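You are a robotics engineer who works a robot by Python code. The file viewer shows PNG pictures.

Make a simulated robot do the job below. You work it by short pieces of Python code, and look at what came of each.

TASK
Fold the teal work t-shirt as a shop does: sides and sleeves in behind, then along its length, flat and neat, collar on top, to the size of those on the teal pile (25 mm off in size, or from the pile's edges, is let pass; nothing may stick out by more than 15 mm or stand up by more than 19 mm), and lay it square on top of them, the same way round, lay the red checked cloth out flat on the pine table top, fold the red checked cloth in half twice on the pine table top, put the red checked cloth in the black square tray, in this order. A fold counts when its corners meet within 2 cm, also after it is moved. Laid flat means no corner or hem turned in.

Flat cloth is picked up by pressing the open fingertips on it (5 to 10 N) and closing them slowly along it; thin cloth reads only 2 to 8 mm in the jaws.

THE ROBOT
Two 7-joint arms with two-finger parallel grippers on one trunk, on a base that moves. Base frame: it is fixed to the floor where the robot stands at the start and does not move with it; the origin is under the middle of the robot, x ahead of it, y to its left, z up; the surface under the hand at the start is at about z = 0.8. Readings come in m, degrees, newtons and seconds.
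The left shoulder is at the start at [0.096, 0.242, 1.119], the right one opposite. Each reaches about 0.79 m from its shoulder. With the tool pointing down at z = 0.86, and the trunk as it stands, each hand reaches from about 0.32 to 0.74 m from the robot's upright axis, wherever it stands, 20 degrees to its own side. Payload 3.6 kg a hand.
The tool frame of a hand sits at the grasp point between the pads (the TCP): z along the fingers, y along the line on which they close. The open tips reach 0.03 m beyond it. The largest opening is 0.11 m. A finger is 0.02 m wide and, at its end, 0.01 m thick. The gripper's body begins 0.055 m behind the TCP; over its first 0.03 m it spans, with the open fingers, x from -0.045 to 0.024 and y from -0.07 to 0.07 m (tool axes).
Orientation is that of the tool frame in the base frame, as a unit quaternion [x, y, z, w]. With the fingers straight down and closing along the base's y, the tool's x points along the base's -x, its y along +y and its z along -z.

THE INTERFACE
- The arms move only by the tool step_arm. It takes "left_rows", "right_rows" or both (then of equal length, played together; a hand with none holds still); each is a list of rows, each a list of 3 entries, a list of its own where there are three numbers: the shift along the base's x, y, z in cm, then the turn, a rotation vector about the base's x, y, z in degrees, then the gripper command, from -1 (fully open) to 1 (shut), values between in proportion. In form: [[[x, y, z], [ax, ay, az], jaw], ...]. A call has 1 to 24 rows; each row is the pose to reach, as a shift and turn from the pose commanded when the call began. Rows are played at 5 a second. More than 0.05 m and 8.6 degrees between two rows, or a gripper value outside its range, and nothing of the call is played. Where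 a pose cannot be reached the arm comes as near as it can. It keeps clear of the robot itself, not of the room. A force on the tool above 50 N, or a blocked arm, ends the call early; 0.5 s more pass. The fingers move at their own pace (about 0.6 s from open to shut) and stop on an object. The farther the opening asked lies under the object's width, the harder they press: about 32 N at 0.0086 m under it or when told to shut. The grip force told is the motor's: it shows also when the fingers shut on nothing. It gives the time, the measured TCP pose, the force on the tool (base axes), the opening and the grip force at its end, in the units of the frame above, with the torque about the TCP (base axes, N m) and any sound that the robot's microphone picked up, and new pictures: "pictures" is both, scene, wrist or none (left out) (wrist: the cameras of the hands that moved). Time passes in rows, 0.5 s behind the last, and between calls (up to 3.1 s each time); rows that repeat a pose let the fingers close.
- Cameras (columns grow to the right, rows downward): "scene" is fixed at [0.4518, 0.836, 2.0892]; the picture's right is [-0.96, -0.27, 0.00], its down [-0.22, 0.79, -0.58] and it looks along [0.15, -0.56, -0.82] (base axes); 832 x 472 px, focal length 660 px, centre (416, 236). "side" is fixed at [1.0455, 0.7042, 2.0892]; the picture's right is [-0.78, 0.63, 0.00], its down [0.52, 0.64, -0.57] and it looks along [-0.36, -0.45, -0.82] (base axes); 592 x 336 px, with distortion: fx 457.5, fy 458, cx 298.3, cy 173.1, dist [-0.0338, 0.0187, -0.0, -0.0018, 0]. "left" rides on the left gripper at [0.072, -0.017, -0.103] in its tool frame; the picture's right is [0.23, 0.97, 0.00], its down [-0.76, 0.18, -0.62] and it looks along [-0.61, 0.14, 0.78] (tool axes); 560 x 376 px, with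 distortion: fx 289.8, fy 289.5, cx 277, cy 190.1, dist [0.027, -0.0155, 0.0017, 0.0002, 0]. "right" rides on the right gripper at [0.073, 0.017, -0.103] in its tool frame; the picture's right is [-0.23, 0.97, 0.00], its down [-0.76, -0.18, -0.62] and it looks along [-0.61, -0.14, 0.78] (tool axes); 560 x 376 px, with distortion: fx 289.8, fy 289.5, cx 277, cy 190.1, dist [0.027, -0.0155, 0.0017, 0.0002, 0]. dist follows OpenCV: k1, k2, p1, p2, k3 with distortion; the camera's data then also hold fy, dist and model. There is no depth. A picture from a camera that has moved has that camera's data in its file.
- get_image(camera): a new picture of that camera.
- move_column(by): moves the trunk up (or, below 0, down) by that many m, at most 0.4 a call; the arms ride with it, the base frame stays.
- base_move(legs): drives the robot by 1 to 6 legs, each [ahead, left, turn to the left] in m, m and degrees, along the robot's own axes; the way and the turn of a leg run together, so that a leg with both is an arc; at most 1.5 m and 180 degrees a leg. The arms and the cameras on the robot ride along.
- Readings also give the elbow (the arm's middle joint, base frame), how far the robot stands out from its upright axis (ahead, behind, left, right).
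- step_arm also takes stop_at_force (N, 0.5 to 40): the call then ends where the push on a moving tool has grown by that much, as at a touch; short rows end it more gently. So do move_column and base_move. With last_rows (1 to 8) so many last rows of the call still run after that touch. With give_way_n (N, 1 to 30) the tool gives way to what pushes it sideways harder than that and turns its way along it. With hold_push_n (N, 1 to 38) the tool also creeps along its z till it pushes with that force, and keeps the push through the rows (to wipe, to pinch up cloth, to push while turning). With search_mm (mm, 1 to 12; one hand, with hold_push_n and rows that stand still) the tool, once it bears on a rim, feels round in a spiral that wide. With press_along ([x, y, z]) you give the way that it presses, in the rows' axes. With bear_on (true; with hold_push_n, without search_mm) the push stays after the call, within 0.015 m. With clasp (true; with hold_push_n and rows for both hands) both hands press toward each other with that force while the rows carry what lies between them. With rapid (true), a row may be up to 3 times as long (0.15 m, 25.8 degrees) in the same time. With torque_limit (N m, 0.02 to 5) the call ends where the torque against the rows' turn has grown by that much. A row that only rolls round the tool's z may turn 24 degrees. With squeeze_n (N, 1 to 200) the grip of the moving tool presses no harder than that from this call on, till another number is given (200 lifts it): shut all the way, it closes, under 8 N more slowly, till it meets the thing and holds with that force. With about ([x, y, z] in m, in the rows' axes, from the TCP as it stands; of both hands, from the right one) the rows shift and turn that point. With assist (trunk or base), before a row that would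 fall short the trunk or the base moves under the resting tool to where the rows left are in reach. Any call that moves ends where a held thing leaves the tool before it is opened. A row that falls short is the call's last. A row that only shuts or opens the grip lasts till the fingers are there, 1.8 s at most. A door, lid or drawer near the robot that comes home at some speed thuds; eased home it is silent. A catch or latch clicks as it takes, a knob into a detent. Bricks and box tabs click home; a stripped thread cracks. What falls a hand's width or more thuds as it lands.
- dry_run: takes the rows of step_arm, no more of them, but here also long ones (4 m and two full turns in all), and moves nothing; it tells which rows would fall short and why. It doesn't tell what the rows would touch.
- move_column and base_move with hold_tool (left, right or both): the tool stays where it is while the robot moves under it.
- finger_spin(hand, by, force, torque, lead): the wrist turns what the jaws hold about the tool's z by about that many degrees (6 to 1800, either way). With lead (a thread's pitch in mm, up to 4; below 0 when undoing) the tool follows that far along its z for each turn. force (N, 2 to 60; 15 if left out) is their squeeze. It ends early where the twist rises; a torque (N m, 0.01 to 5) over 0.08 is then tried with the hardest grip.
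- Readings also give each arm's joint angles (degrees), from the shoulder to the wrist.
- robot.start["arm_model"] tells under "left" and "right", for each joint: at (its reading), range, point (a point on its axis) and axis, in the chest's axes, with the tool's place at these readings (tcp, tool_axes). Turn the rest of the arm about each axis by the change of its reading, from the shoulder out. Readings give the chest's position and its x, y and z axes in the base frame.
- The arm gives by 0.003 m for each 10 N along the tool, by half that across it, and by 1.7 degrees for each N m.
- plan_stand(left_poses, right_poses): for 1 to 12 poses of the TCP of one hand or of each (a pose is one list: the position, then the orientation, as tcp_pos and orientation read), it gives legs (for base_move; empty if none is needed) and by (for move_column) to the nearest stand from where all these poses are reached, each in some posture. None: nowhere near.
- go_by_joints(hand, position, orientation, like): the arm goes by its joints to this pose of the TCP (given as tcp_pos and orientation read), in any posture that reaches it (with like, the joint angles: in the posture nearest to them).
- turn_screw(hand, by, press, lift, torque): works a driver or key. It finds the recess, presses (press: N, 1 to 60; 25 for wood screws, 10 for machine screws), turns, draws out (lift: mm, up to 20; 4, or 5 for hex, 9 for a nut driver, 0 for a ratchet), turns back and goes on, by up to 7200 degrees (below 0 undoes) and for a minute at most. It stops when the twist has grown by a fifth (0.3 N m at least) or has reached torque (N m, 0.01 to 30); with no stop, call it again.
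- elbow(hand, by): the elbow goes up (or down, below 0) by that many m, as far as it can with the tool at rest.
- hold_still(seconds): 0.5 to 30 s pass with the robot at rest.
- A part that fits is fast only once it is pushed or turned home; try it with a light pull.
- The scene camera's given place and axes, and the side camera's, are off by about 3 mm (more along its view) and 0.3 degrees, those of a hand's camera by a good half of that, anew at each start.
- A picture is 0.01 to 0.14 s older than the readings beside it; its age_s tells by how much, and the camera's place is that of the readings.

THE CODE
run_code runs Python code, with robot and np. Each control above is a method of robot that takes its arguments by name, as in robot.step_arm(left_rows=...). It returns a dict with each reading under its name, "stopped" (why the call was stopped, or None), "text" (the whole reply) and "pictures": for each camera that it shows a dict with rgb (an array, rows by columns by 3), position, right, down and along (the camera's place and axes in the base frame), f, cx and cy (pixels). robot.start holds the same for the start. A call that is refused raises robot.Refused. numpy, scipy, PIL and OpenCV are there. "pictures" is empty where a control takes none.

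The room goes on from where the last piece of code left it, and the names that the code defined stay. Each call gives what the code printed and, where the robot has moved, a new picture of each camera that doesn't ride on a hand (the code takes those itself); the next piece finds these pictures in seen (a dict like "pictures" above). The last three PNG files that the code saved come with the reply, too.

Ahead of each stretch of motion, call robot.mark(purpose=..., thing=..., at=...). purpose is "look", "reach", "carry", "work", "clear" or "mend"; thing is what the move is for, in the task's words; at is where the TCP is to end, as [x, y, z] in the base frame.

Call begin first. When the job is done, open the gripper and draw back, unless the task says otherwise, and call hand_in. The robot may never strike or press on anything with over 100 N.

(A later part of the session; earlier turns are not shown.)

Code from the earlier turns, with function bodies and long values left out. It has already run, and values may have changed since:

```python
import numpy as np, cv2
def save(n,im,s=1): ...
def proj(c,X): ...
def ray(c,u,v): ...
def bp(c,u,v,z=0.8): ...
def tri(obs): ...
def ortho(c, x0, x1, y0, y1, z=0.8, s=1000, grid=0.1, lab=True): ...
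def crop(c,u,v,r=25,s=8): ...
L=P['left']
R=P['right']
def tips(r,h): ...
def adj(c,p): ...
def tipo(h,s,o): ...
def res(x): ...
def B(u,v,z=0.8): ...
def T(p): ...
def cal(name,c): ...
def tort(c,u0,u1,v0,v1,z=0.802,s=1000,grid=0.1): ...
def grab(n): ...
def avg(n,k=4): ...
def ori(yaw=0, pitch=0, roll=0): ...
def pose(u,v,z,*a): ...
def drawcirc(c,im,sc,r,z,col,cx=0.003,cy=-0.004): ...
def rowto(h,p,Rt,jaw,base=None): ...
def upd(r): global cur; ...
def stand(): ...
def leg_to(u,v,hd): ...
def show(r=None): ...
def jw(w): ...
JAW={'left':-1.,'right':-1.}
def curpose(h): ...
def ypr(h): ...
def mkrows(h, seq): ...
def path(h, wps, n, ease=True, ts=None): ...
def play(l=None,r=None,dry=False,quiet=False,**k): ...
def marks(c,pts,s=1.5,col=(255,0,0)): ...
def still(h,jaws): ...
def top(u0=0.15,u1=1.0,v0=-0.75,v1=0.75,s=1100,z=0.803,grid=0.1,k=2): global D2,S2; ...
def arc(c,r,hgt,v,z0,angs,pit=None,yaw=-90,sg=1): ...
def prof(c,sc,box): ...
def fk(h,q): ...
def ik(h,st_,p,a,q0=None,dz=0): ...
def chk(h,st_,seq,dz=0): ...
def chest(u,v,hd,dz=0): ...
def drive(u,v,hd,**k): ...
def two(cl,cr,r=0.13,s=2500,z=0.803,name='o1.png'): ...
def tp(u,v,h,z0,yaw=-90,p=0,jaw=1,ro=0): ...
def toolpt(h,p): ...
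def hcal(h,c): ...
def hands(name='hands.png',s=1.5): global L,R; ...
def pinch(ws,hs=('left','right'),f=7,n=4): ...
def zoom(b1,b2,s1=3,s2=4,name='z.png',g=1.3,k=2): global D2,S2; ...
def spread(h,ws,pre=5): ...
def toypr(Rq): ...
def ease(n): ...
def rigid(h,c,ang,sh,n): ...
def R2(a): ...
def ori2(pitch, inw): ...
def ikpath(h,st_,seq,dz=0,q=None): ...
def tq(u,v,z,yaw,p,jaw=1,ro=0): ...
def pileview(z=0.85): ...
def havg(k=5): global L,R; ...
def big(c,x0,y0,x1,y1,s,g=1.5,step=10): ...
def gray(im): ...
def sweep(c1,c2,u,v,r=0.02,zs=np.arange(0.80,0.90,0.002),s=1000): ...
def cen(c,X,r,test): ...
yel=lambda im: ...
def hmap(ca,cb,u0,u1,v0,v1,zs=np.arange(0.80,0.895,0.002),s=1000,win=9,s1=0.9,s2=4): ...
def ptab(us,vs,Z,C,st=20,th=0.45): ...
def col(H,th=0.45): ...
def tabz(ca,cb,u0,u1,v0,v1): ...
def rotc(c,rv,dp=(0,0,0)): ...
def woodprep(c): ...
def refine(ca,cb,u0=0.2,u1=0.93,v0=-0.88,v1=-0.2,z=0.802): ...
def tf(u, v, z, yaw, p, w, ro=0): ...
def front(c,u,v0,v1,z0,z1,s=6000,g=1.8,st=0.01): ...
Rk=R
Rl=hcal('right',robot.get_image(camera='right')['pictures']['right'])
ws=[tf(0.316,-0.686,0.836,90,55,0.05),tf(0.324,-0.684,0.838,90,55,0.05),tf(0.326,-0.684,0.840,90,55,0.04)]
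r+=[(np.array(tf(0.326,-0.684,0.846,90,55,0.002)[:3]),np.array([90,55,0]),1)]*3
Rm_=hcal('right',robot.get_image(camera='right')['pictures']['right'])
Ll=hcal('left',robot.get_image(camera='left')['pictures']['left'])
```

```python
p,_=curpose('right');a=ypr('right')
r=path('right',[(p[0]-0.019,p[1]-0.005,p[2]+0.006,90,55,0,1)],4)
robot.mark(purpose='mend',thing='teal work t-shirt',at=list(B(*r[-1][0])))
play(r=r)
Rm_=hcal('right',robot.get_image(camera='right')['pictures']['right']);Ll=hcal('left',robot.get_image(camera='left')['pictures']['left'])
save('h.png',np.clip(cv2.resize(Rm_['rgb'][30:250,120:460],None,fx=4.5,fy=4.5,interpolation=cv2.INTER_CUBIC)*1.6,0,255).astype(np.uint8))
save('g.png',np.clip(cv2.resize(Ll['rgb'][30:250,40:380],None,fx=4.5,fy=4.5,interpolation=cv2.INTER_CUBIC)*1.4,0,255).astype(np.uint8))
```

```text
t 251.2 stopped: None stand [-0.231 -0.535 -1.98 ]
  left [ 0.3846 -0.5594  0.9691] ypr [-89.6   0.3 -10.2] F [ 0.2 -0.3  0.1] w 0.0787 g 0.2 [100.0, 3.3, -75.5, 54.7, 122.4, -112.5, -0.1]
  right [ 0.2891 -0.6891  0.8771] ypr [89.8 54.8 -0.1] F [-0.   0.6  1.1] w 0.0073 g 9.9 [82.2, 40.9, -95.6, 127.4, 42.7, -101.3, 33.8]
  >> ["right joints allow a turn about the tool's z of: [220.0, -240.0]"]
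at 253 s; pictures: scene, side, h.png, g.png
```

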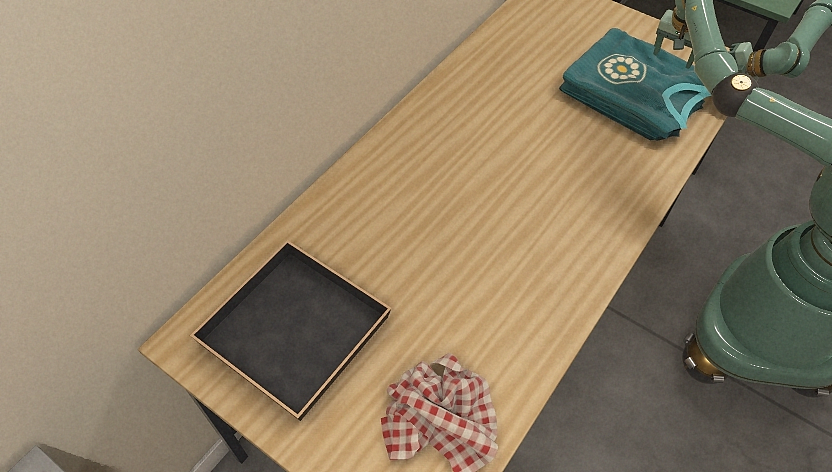

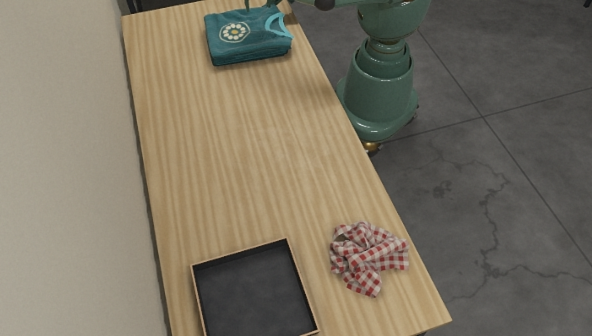

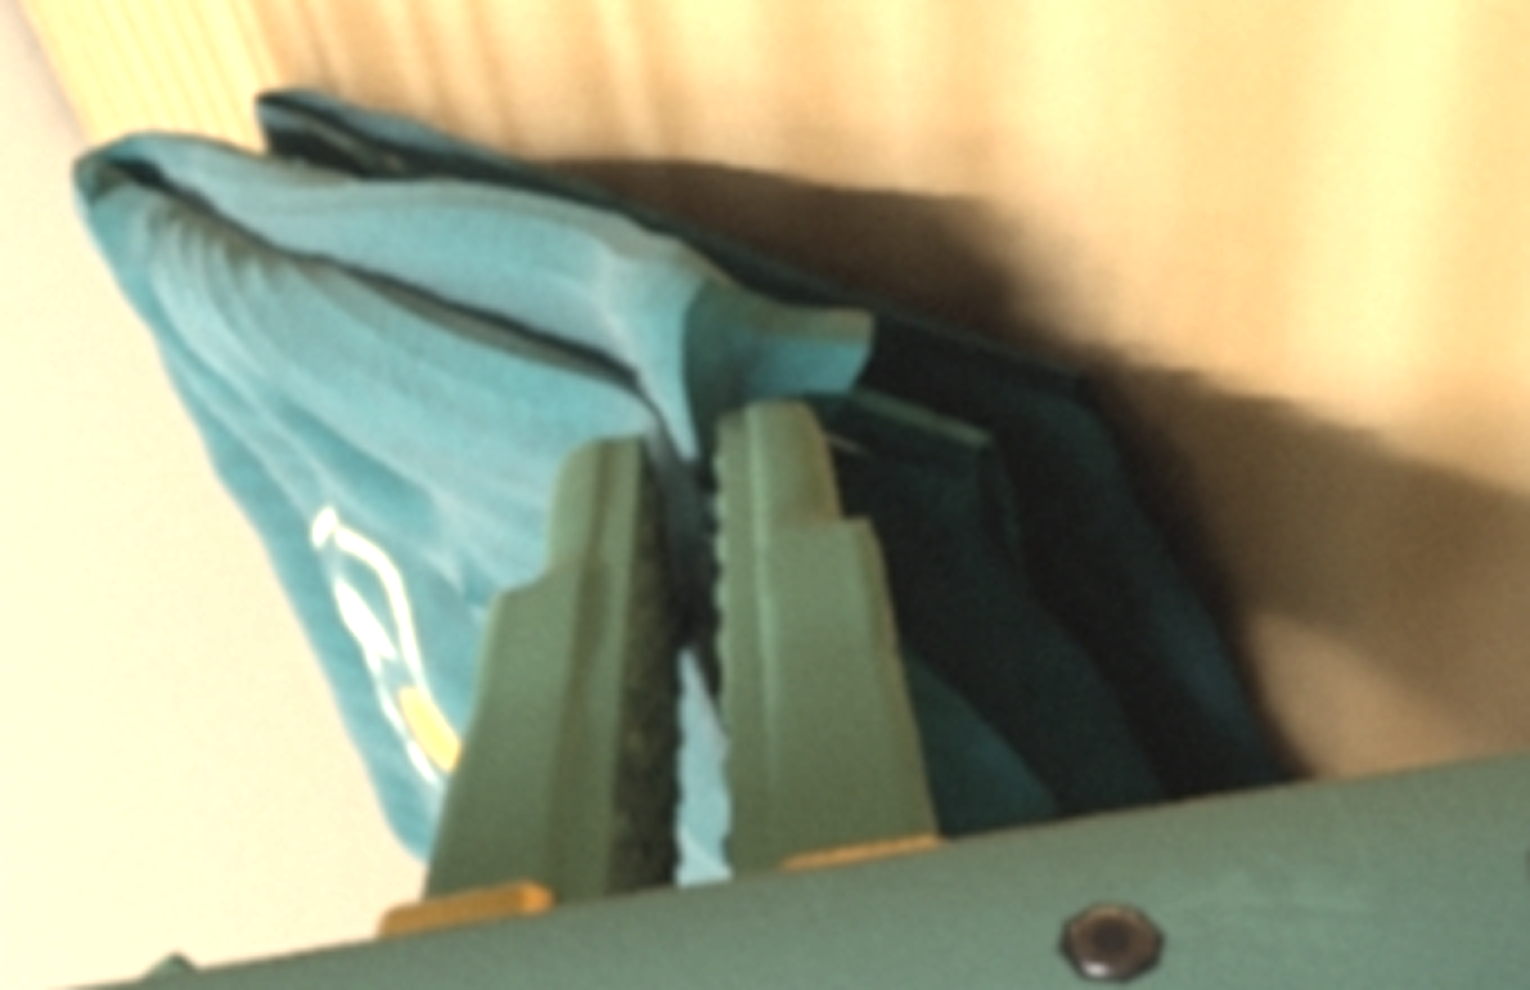

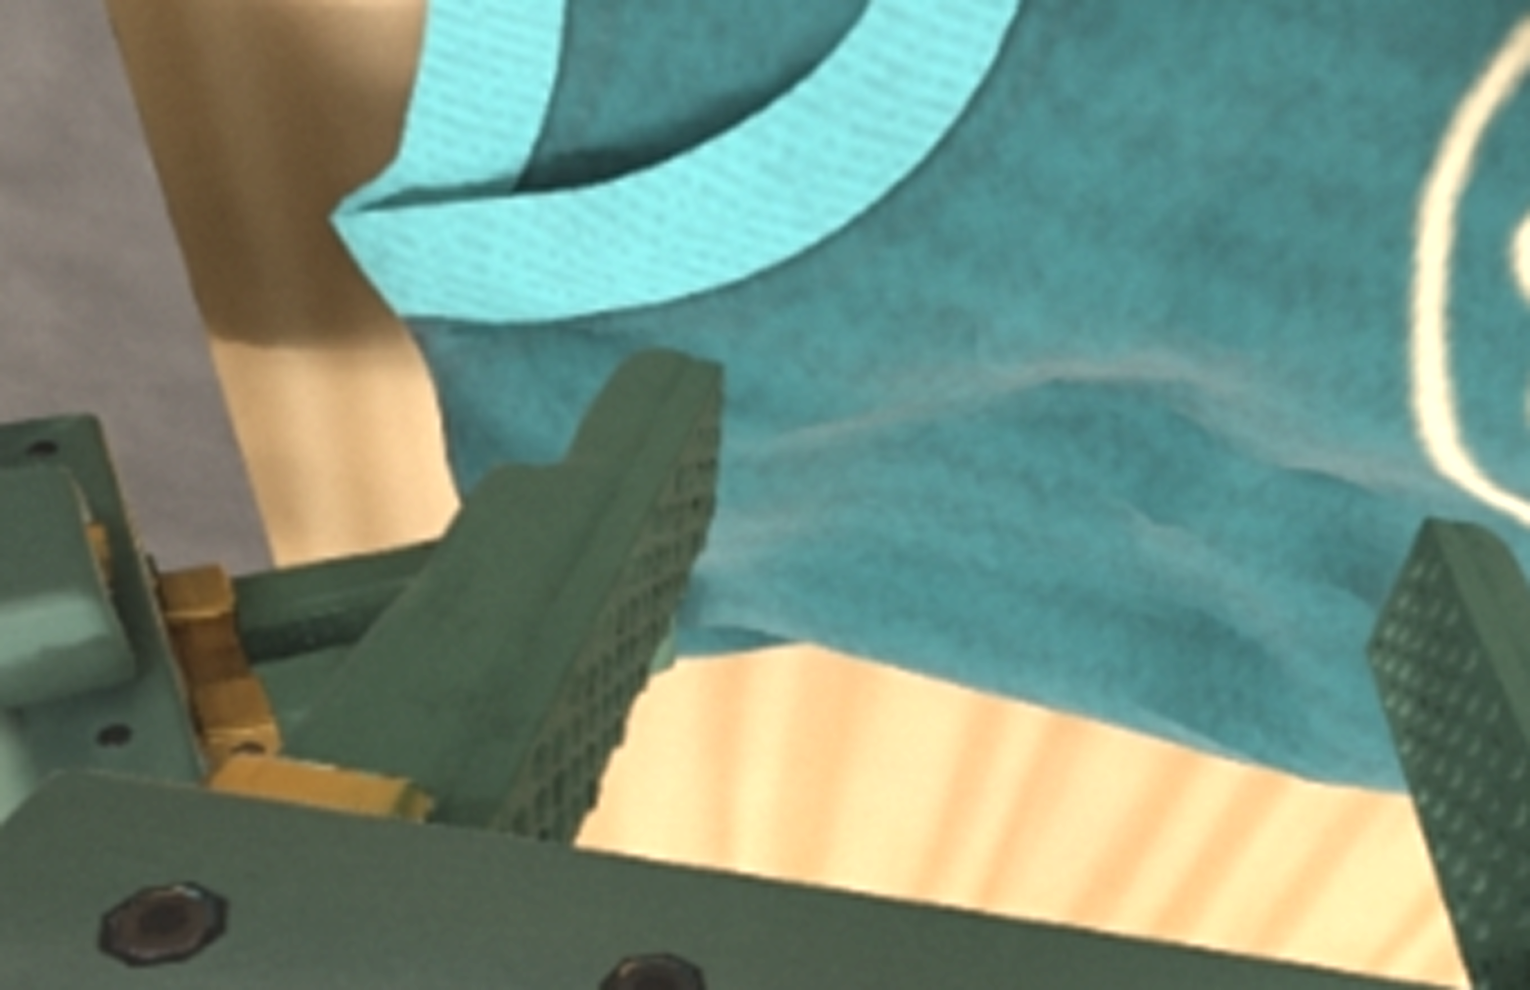

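```python
p,_=curpose('right')
r=[(p+[0,0,-0.002],np.array([90,55,0]),jw(0.012)),(p+[0,0,-0.003],np.array([90,55,0]),jw(0.022)),(p+[0,0,-0.003],np.array([90,55,0]),jw(0.024))]
wv=tf(0.250,-0.675,0.852,90,55,0.06)
for s in(0.15,0.4,0.7,0.9,1): r.append((p+[0,0,-0.003]+(np.array(wv[:3])-p-[0,0,-0.003])*np.array([s,s**2,s**2]),np.array([90,55,0]),jw(0.024+0.036*s**2)))
l=[(q[0],q[1],q[2]) for q in path('left',[(0.36,-0.40,1.07,-90,3,0,jw(0.07))],8)]
robot.mark(purpose='clear',thing='teal work t-shirt',at=list(B(*wv[:3])))
play(l=l,r=r,squeeze_n=200);havg(6);Rn=R;Ln=L
save('f.png',np.vstack([front(c,0.295,-0.73,-0.56,0.805,0.90,s=6000) for c in(Rk,Rn)]))
save('h.png',np.clip(cv2.resize(np.hstack([L['rgb'][0:280],R['rgb'][0:280]]),None,fx=1.7,fy=1.7,interpolation=cv2.INTER_CUBIC)*1.4,0,255).astype(np.uint8))
S2=avg('scene',3);D2=avg('side',3);pileview(0.86)
```

```text
t 254.6 stopped: None stand [-0.231 -0.535 -1.98 ]
  left [ 0.3605 -0.3998  1.0699] ypr [-90.    2.8   0.3] F [ 0.1 -0.3 -0.4] w 0.0713 g 0.1 [113.7, 26.3, -81.4, 76.1, 142.1, -131.2, 10.5]
  right [ 0.2479 -0.6751  0.9023] ypr [90.  55.3 -0.1] F [-0.6  0.3  1.2] w 0.0598 g 0.0 [80.8, 39.1, -93.2, 136.1, 50.1, -116.5, 41.7]
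  >> ["left joints allow a turn about the tool's z of: [200.0, -200.0]", "right joints allow a turn about the tool's z of: [210.0, -250.0]"]
at 255 s; pictures: scene, side, f.png, h.png, o1.png
```

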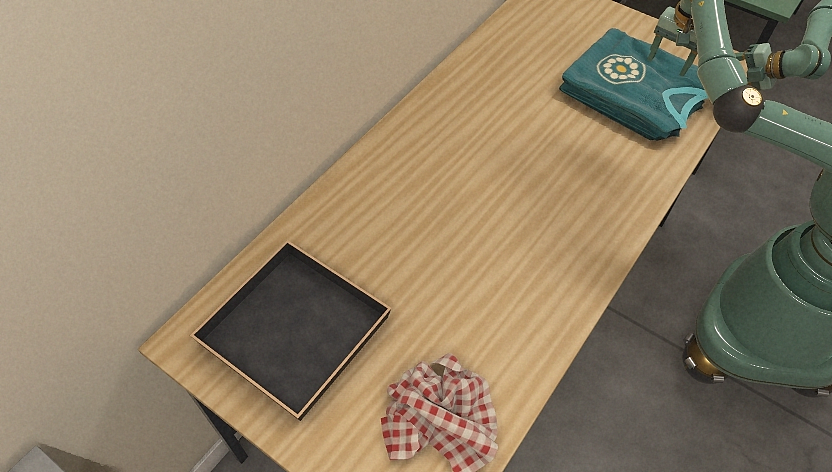

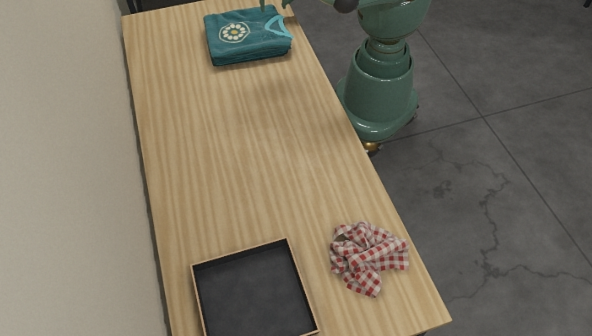

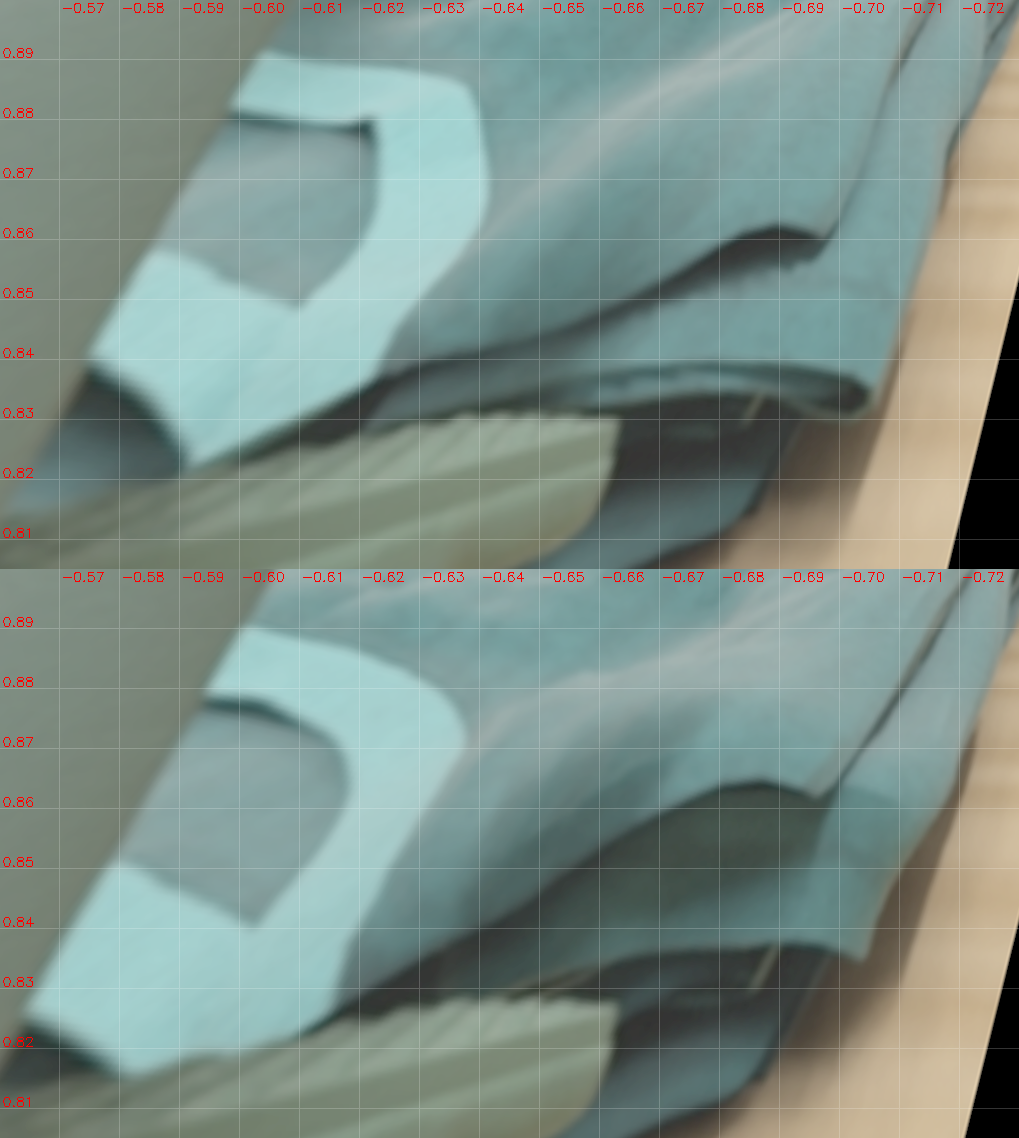

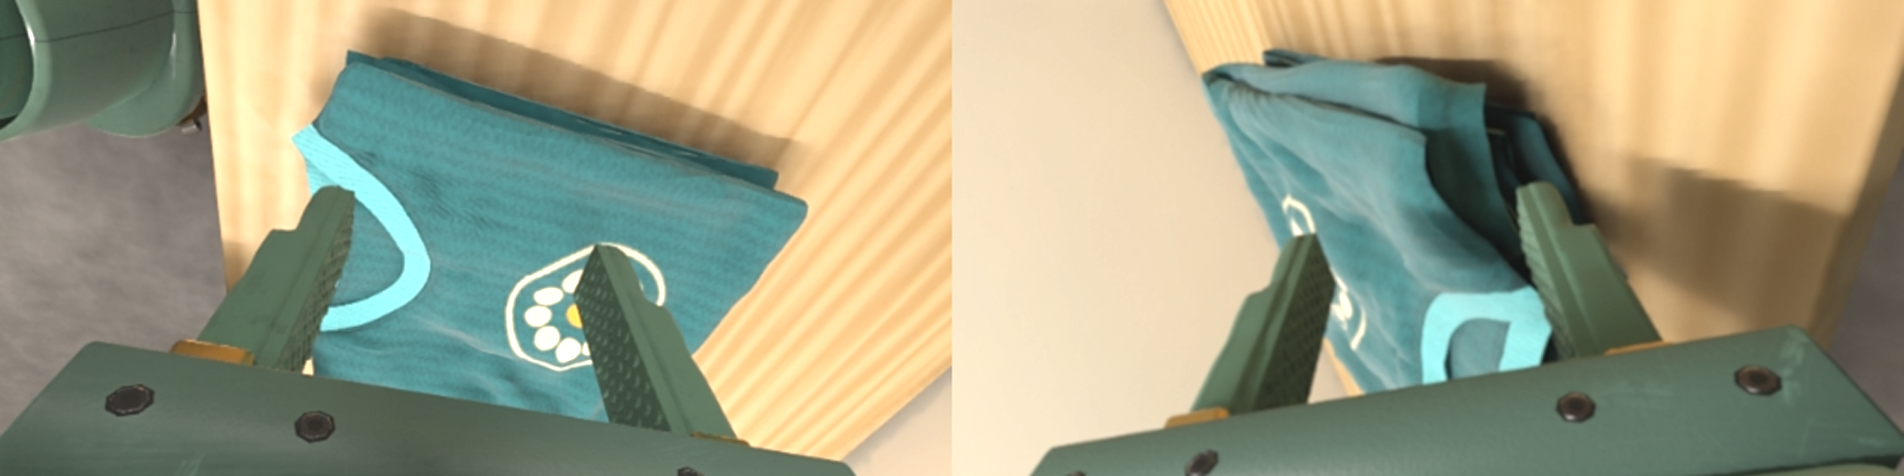

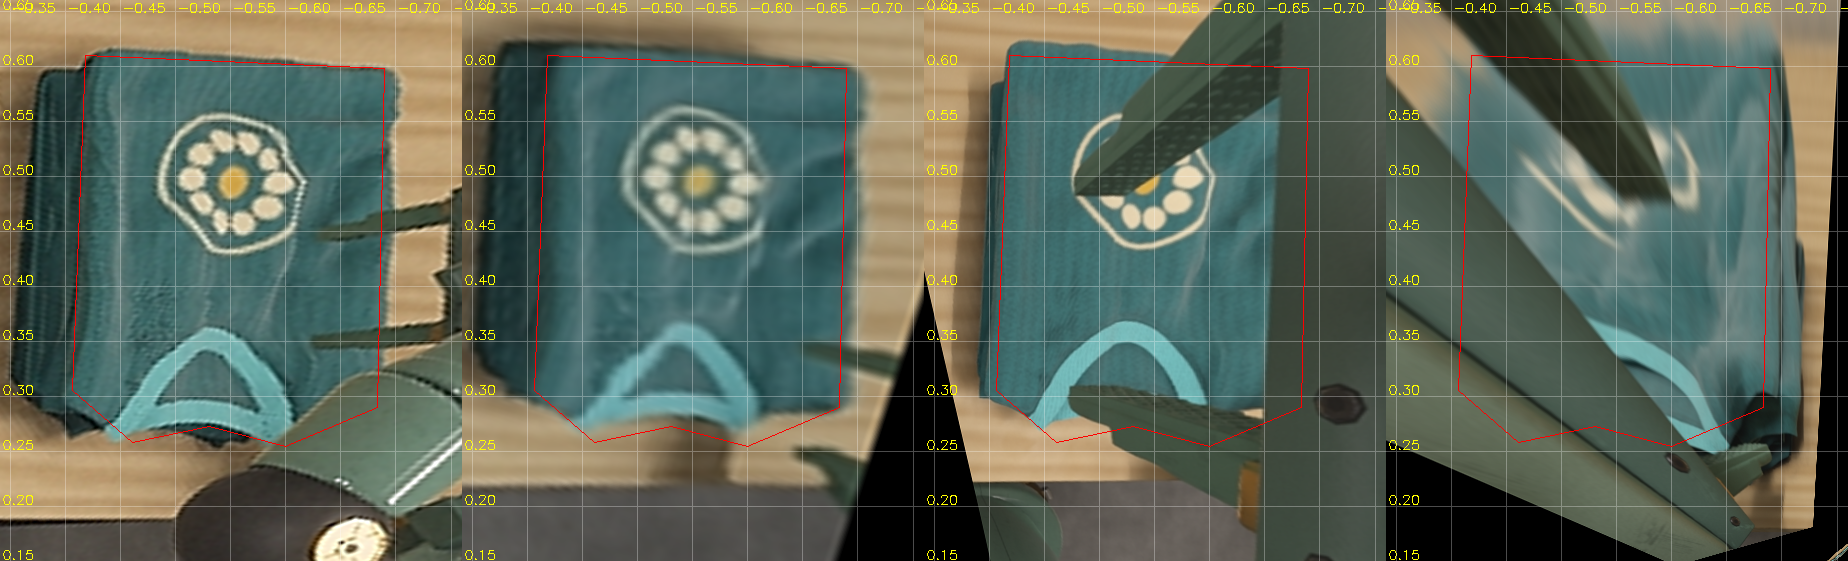

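```python
r=path('right',[(0.255,-0.68,0.95,90,35,0,jw(0.08)),(0.32,-0.67,1.03,90,0,0,jw(0.105))],10)
l=still('left',list(np.linspace(JAW['left'],jw(0.105),10)))
robot.mark(purpose='look',thing='teal work t-shirt',at=list(B(0.41,-0.67,1.03)))
play(l,r,quiet=True);havg(10);Ra,La=R,L
play(path('left',[(0.44,-0.41,1.07,-90,3,0,jw(0.105))],3),path('right',[(0.41,-0.67,1.03,90,0,0,jw(0.105))],3));havg(10);Rb,Lb=R,L
Lb2=refine(La,Lb);Rb2=refine(Ra,Rb)
HL=hmap(La,Lb2,0.25,0.65,-0.72,-0.38,win=7);HR=hmap(Ra,Rb2,0.25,0.65,-0.72,-0.38,win=7)
ptab(*HL,th=0.55);ptab(*HR,th=0.55)
save('c.png',np.hstack([col(HL,0.55),col(HR,0.55)]))
a=[tort(c,0.24,0.66,-0.60,-0.38,z=0.85,s=2000,grid=0.05) for c in(La,Lb2)]+[tort(c,0.24,0.66,-0.74,-0.52,z=0.85,s=2000,grid=0.05) for c in(Ra,Rb2)]
save('d.png',np.clip((np.hstack(a).astype(float)-20)*1.8,0,255).astype(np.uint8))
```

```text
>> ["left joints allow a turn about the tool's z of: [200.0, -200.0]", "right joints allow a turn about the tool's z of: [200.0, -210.0]"]
t 258.5 stopped: None stand [-0.231 -0.535 -1.98 ]
  left [ 0.4394 -0.41    1.0708] ypr [-90.    3.1   0.1] F [-0.1 -0.1 -0.1] w 0.1049 g 0.0 [112.4, 8.9, -76.5, 38.7, 131.1, -132.0, -10.1]
  right [ 0.4092 -0.6692  1.0301] ypr [90.2  0.1 -0.1] F [-0.9  0.1  0.4] w 0.1058 g 0.1 [108.4, 9.1, -78.6, 47.5, 132.7, -129.5, -6.8]
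  >> ["left joints allow a turn about the tool's z of: [180.0, -200.0]", "right joints allow a turn about the tool's z of: [200.0, -180.0]"]
ncc 0.97520983 0.9854606986045837 [-0.04921084  0.05645741 -0.05871132]
ncc 0.9060483 0.9611518979072571 [ 0.08122924  0.29015297 -0.42861325]
      -0.39 -0.41 -0.43 -0.45 -0.47 -0.49 -0.51 -0.53 -0.55 -0.57 -0.59 -0.61 -0.63 -0.65 -0.67 -0.69 -0.71
 0.64     .     .     .   -29   -29    -9   -29     .     .     .     .     .     .     .     .     .     .
 0.62     .     .   -29    -5   -13     .    -1   -25     .     .     .     .     .    -7   -11     .     .
 0.60     .     .    39    35    35    35    17     .     .     .     .     .    17    23    11    -1   -21
 0.58     .    19    35    31    31    31     .     .     .     .    27    31    37    33    17     .     .
 0.56     .    37    39    31    31   -23     .     .     .    43    33    27    31    35    -7   -15     .
 0.54     .    39    61    31    29     .     .     .     .     .    35    29    45    35    17   -29     .
 0.52     .    45    41    29    29     .     .     .     .     .    43    37    27    31   -13   -29     .
 0.50     .    43    41    29    29     .     .     .     .     .    59    47    33    19    -1   -19     .
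 0.48     .    45    61    31    31     .     .     .     .     .    65    53    33    25    13    -7   -25
 0.46     .    45    65    33    39   -13     .     .     .     .     .    39    29    31   -13   -29     .
 0.44    65    45    41    35    39    41    17     .     .     .    39    23    29    25    11    -9   -29
 0.42     .    47    43    35    37    41    37    33    37    65    37    15   -11    29     9    -9   -29
 0.40     .    47    59    37    35    39    37    35    37    35    37    17    -5   -25     .     .     .
 0.38     .    47    43    37    37    41    35    29    27    45    23    21    25    -1   -21     .     .
 0.36     .    45    41    35    37    37    33    27    23    21    21    19    29     .     .     .     .
 0.34     .    43    41    37    35     .     .     .     .    21    21    19    41    25     .     .     .
 0.32    61    41    39    33    31    27     .     .     .     .     .    57    39    23     5   -27     .
 0.30     .    37    33    27    29    27    25     .     .     .     .     .     .    11   -23   -23     .
 0.28     .     .     .    23    21     .     .     .     .     .     .     .     .     .     .     .     .
 0.26     .     .     .     .     .     .     .     .     .     .     .     .     .     .     .     .     .
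      -0.39 -0.41 -0.43 -0.45 -0.47 -0.49 -0.51 -0.53 -0.55 -0.57 -0.59 -0.61 -0.63 -0.65 -0.67 -0.69 -0.71
 0.64     .     .     .     .     .     .     .     .     .     .   -21   -27     .     .     .     .     .
 0.62     .     .     .     .     .     .     .     .     .     .   -17     3   -13   -11     .     .     .
 0.60     .     .     .     .     .     .     .     .     .     .    33    37    35    31    31     .     .
 0.58     .     .     .     .     .     .     .     .     .     .     .    37    39    39    43   -25     .
 0.56     .     .     .     .     .     .     .     .     .     .     .     5    33    39    43   -27     .
 0.54     .     .     .     .     .     .     .     .     .     .     .    15    37    43    45   -15     .
 0.52     .     .     .     .     .     .     .     .     .     .     .   -23    31    35    39    43     .
 0.50     .     .     .     .     .     .     .     .     .     .     .     .    31    29    43    43     .
 0.48     .     .     .     .     .     .     .     .     .     .   -27    13    29    33    45    43     .
 0.46     .     .   -17     1    19     .     .     .     .   -23   -21     3    29    37    43    43     .
 0.44     .     .   -21     5    25    45    39   -29    -1    17    39    13    29    31    41    43     .
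 0.42     .     .     .   -29    25    41    65    35    35    37    37    25    25    29   -29    -7     .
 0.40     .     .     .     .   -21    39    37    35    35    37    33   -29   -13   -29    39   -27     .
 0.38     .     .     .     .    25    39    35    29    27    27    23   -21    21     .    39   -29     .
 0.36     .     .     .     .    27    37    33    27    23    23    23    19    -7    -5    -9   -23     .
 0.34     .     .     .     .    27    31    29    23    19    19    23    29    19    -5    37   -21     .
 0.32     .     .     .     9    25    27    27    21    17    17    21    31    15    39   -29    -7     .
 0.30     .     .     .     9    21    25    23    19     .     .     .    21    37    -9     .     .     .
 0.28     .     .     .     5    21    25     .     .     .     .     .    23    29     .     .     .     .
 0.26     .     .     .     .     .     .     .     .     .     .     .     .     .     .     .     .     .
at 258 s; pictures: scene, side, c.png, d.png
```

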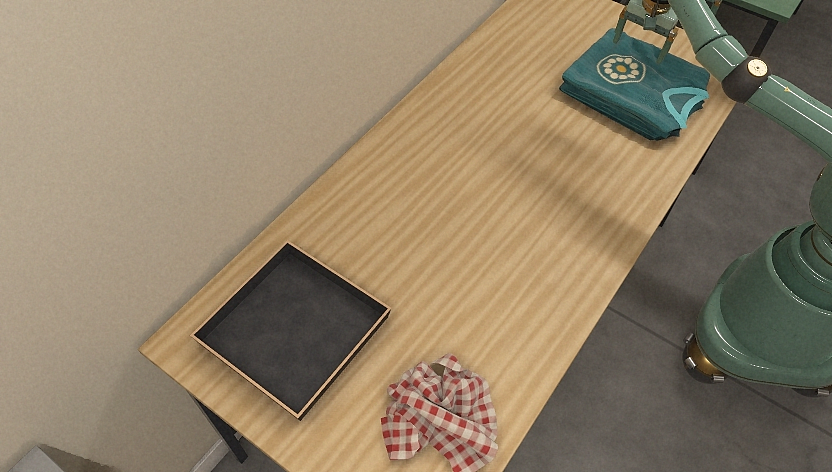

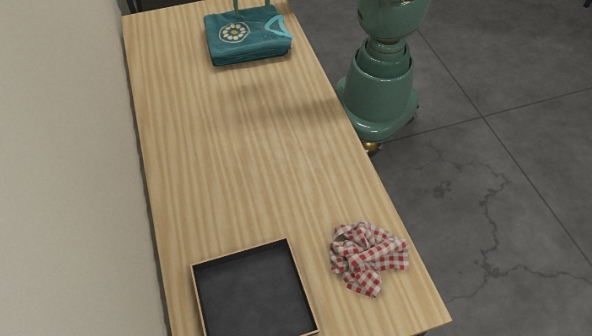

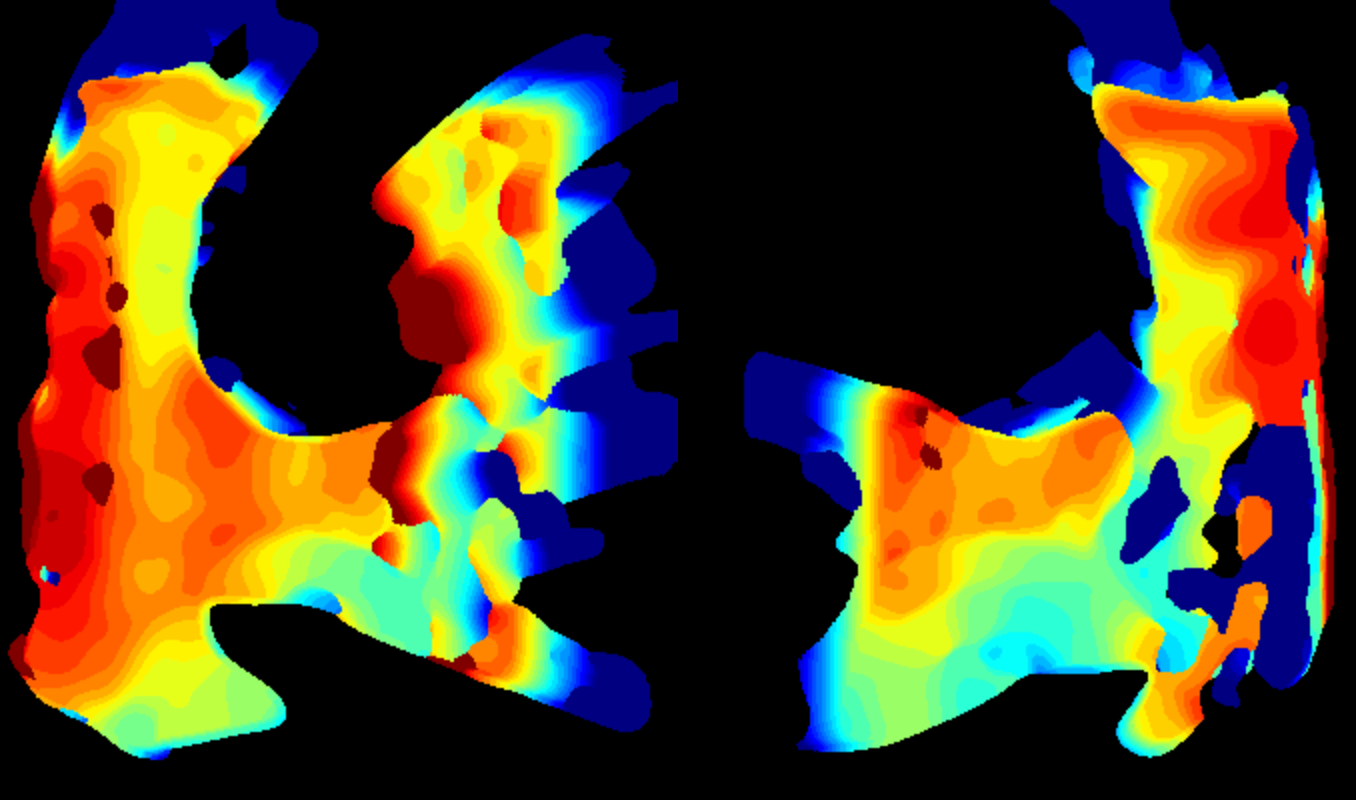

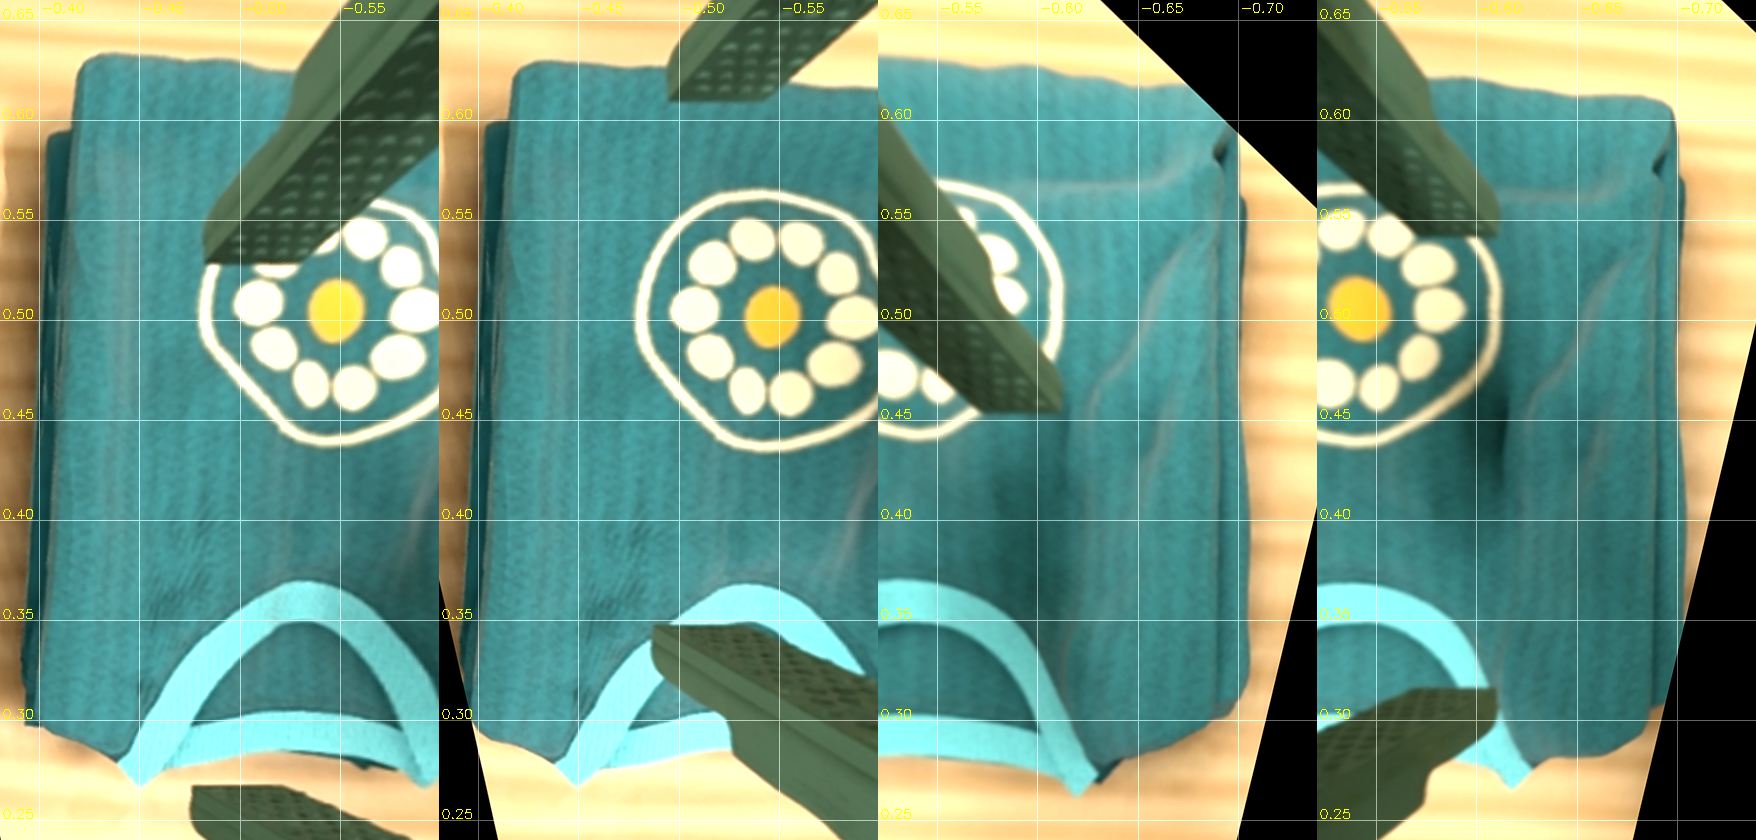

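```python
from scipy import ndimage as ndi
def petals(c,z=0.862):
    im=tort(c,0.42,0.59,-0.63,-0.46,z=z,s=3000,grid=None).astype(float)
    m=(im[...,0]>150)&(im[...,1]>130);lab,n=ndi.label(ndi.binary_opening(m,iterations=14));out=[]
    for i in range(1,n+1):
        yy,xx=np.nonzero(lab==i)
        if len(yy)>2000:
            X=B(0.59-(yy.mean()+.5)/3000,-0.46-(xx.mean()+.5)/3000,z);out.append((T(X),proj(c,X),len(yy)))
    return out
pa,pb,pr=petals(La),petals(Lb2),petals(Rb2)
for X,p,n in pb:
    s='%s n%d '%(X[:2].round(3),n)
    for nm,pp,c in(('La',pa,La),('Rb',pr,Rb2)):
        d=[np.linalg.norm(X-q[0]) for q in pp];i=int(np.argmin(d))
        if d[i]<0.016:
            P,e=tri([(Lb2,*p),(c,*pp[i][1])]);s+=' | %s n%d z %.3f dv %.3f du %.3f'%(nm,pp[i][2],P[2],pp[i][0][1]-X[1],pp[i][0][0]-X[0])
    print(s)
zoom((540,10,740,160),(180,0,320,80),5,7)
```

```text
[ 0.536 -0.529] n2625  | Rb n2627 z 0.854 dv -0.012 du 0.003
[ 0.534 -0.553] n2586  | La n2660 z 0.860 dv -0.001 du -0.000 | Rb n2397 z 0.854 dv -0.011 du 0.002
[ 0.524 -0.51 ] n3022  | Rb n2831 z 0.855 dv -0.009 du 0.004
[ 0.519 -0.571] n2326  | La n2538 z 0.862 dv -0.001 du 0.000 | Rb n3003 z 0.854 dv -0.012 du 0.002
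[ 0.502 -0.501] n3246  | La n3297 z 0.863 dv -0.001 du 0.000 | Rb n2936 z 0.856 dv -0.008 du 0.003
[ 0.498 -0.538] n4462  | La n5060 z 0.861 dv -0.001 du -0.000 | Rb n5073 z 0.854 dv -0.011 du 0.002
[ 0.498 -0.578] n3176  | La n3699 z 0.864 dv -0.001 du 0.001 | Rb n2828 z 0.856 dv -0.009 du 0.003
[ 0.479 -0.509] n2879  | La n2763 z 0.866 dv -0.001 du 0.001 | Rb n3341 z 0.859 dv -0.005 du 0.003
[ 0.476 -0.568] n3081  | La n3569 z 0.864 dv -0.001 du 0.001 | Rb n2025 z 0.855 dv -0.010 du 0.002
[ 0.463 -0.527] n2357  | La n2305 z 0.863 dv -0.001 du 0.000 | Rb n3647 z 0.856 dv -0.008 du 0.002
[ 0.461 -0.547] n2586  | La n2795 z 0.861 dv -0.001 du -0.000 | Rb n2236 z 0.854 dv -0.012 du 0.002
at 258 s; pictures: z.png
```

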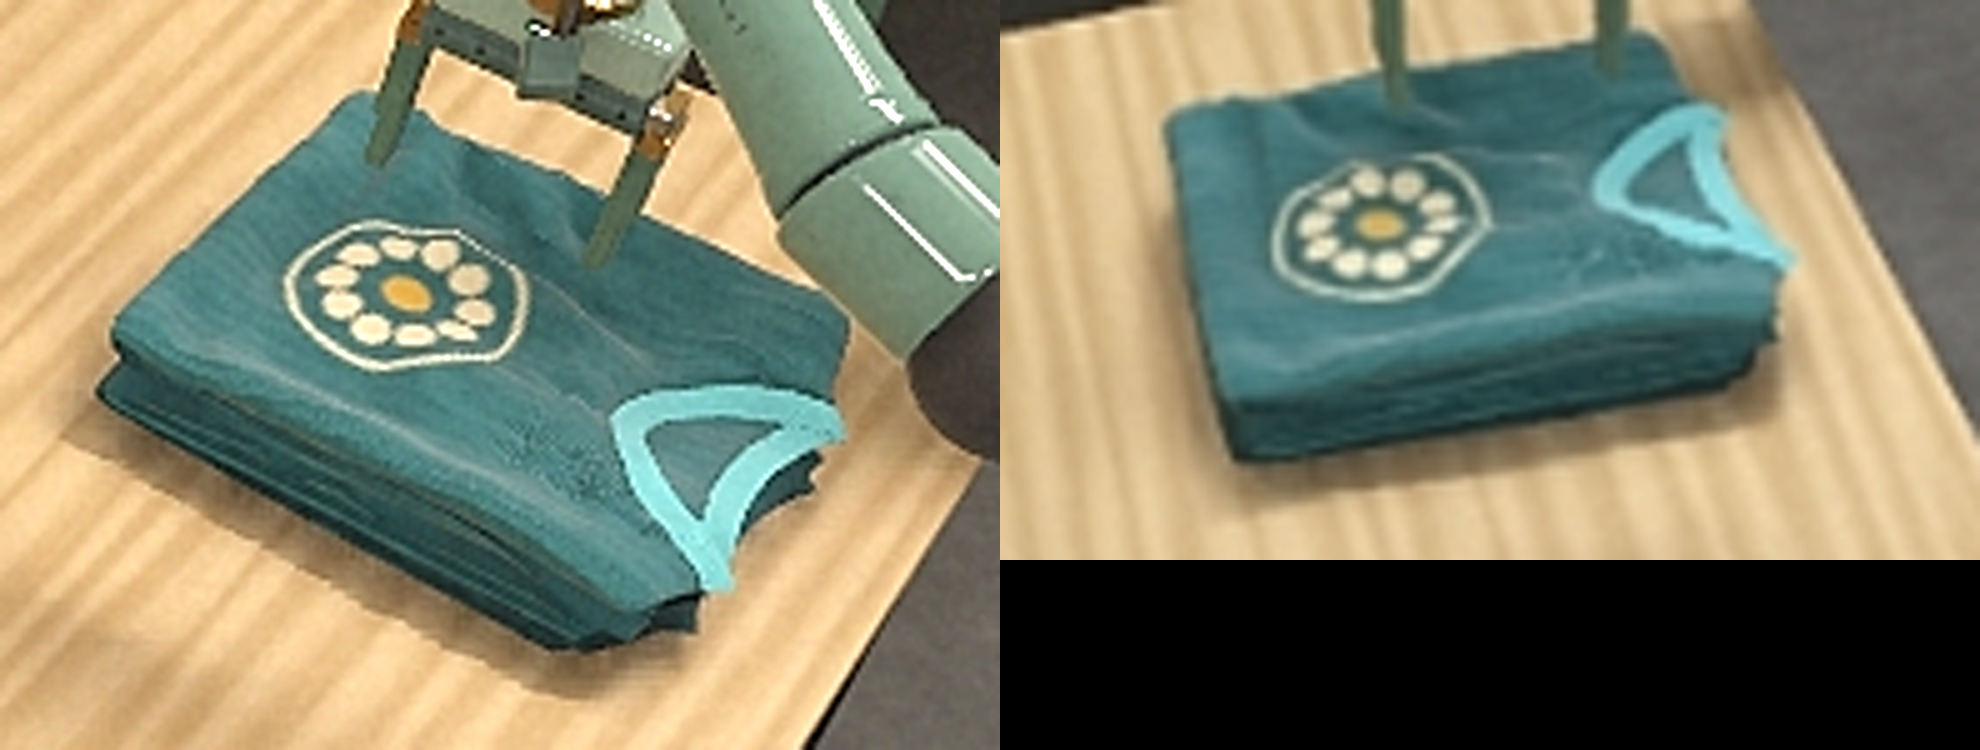

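```python
S2=avg('scene',12);D2=avg('side',12)
save('a.png',big(S2,365,340,515,472,9,g=1.25))
save('b.png',big(D2,318,210,420,305,12,g=1.5))
save('c.png',np.clip(np.hstack([tort(c,0.15,0.55,0.33,0.73,z=0.815,s=2300,grid=0.05) for c in(S2,D2)])*1.3,0,255).astype(np.uint8))
print(T(S2['position']),T(D2['position']))
```

```text
[0.12156655 0.9425022  2.08797802] [0.72414764 1.03398838 2.09021382]
at 258 s; pictures: a.png, b.png, c.png
```

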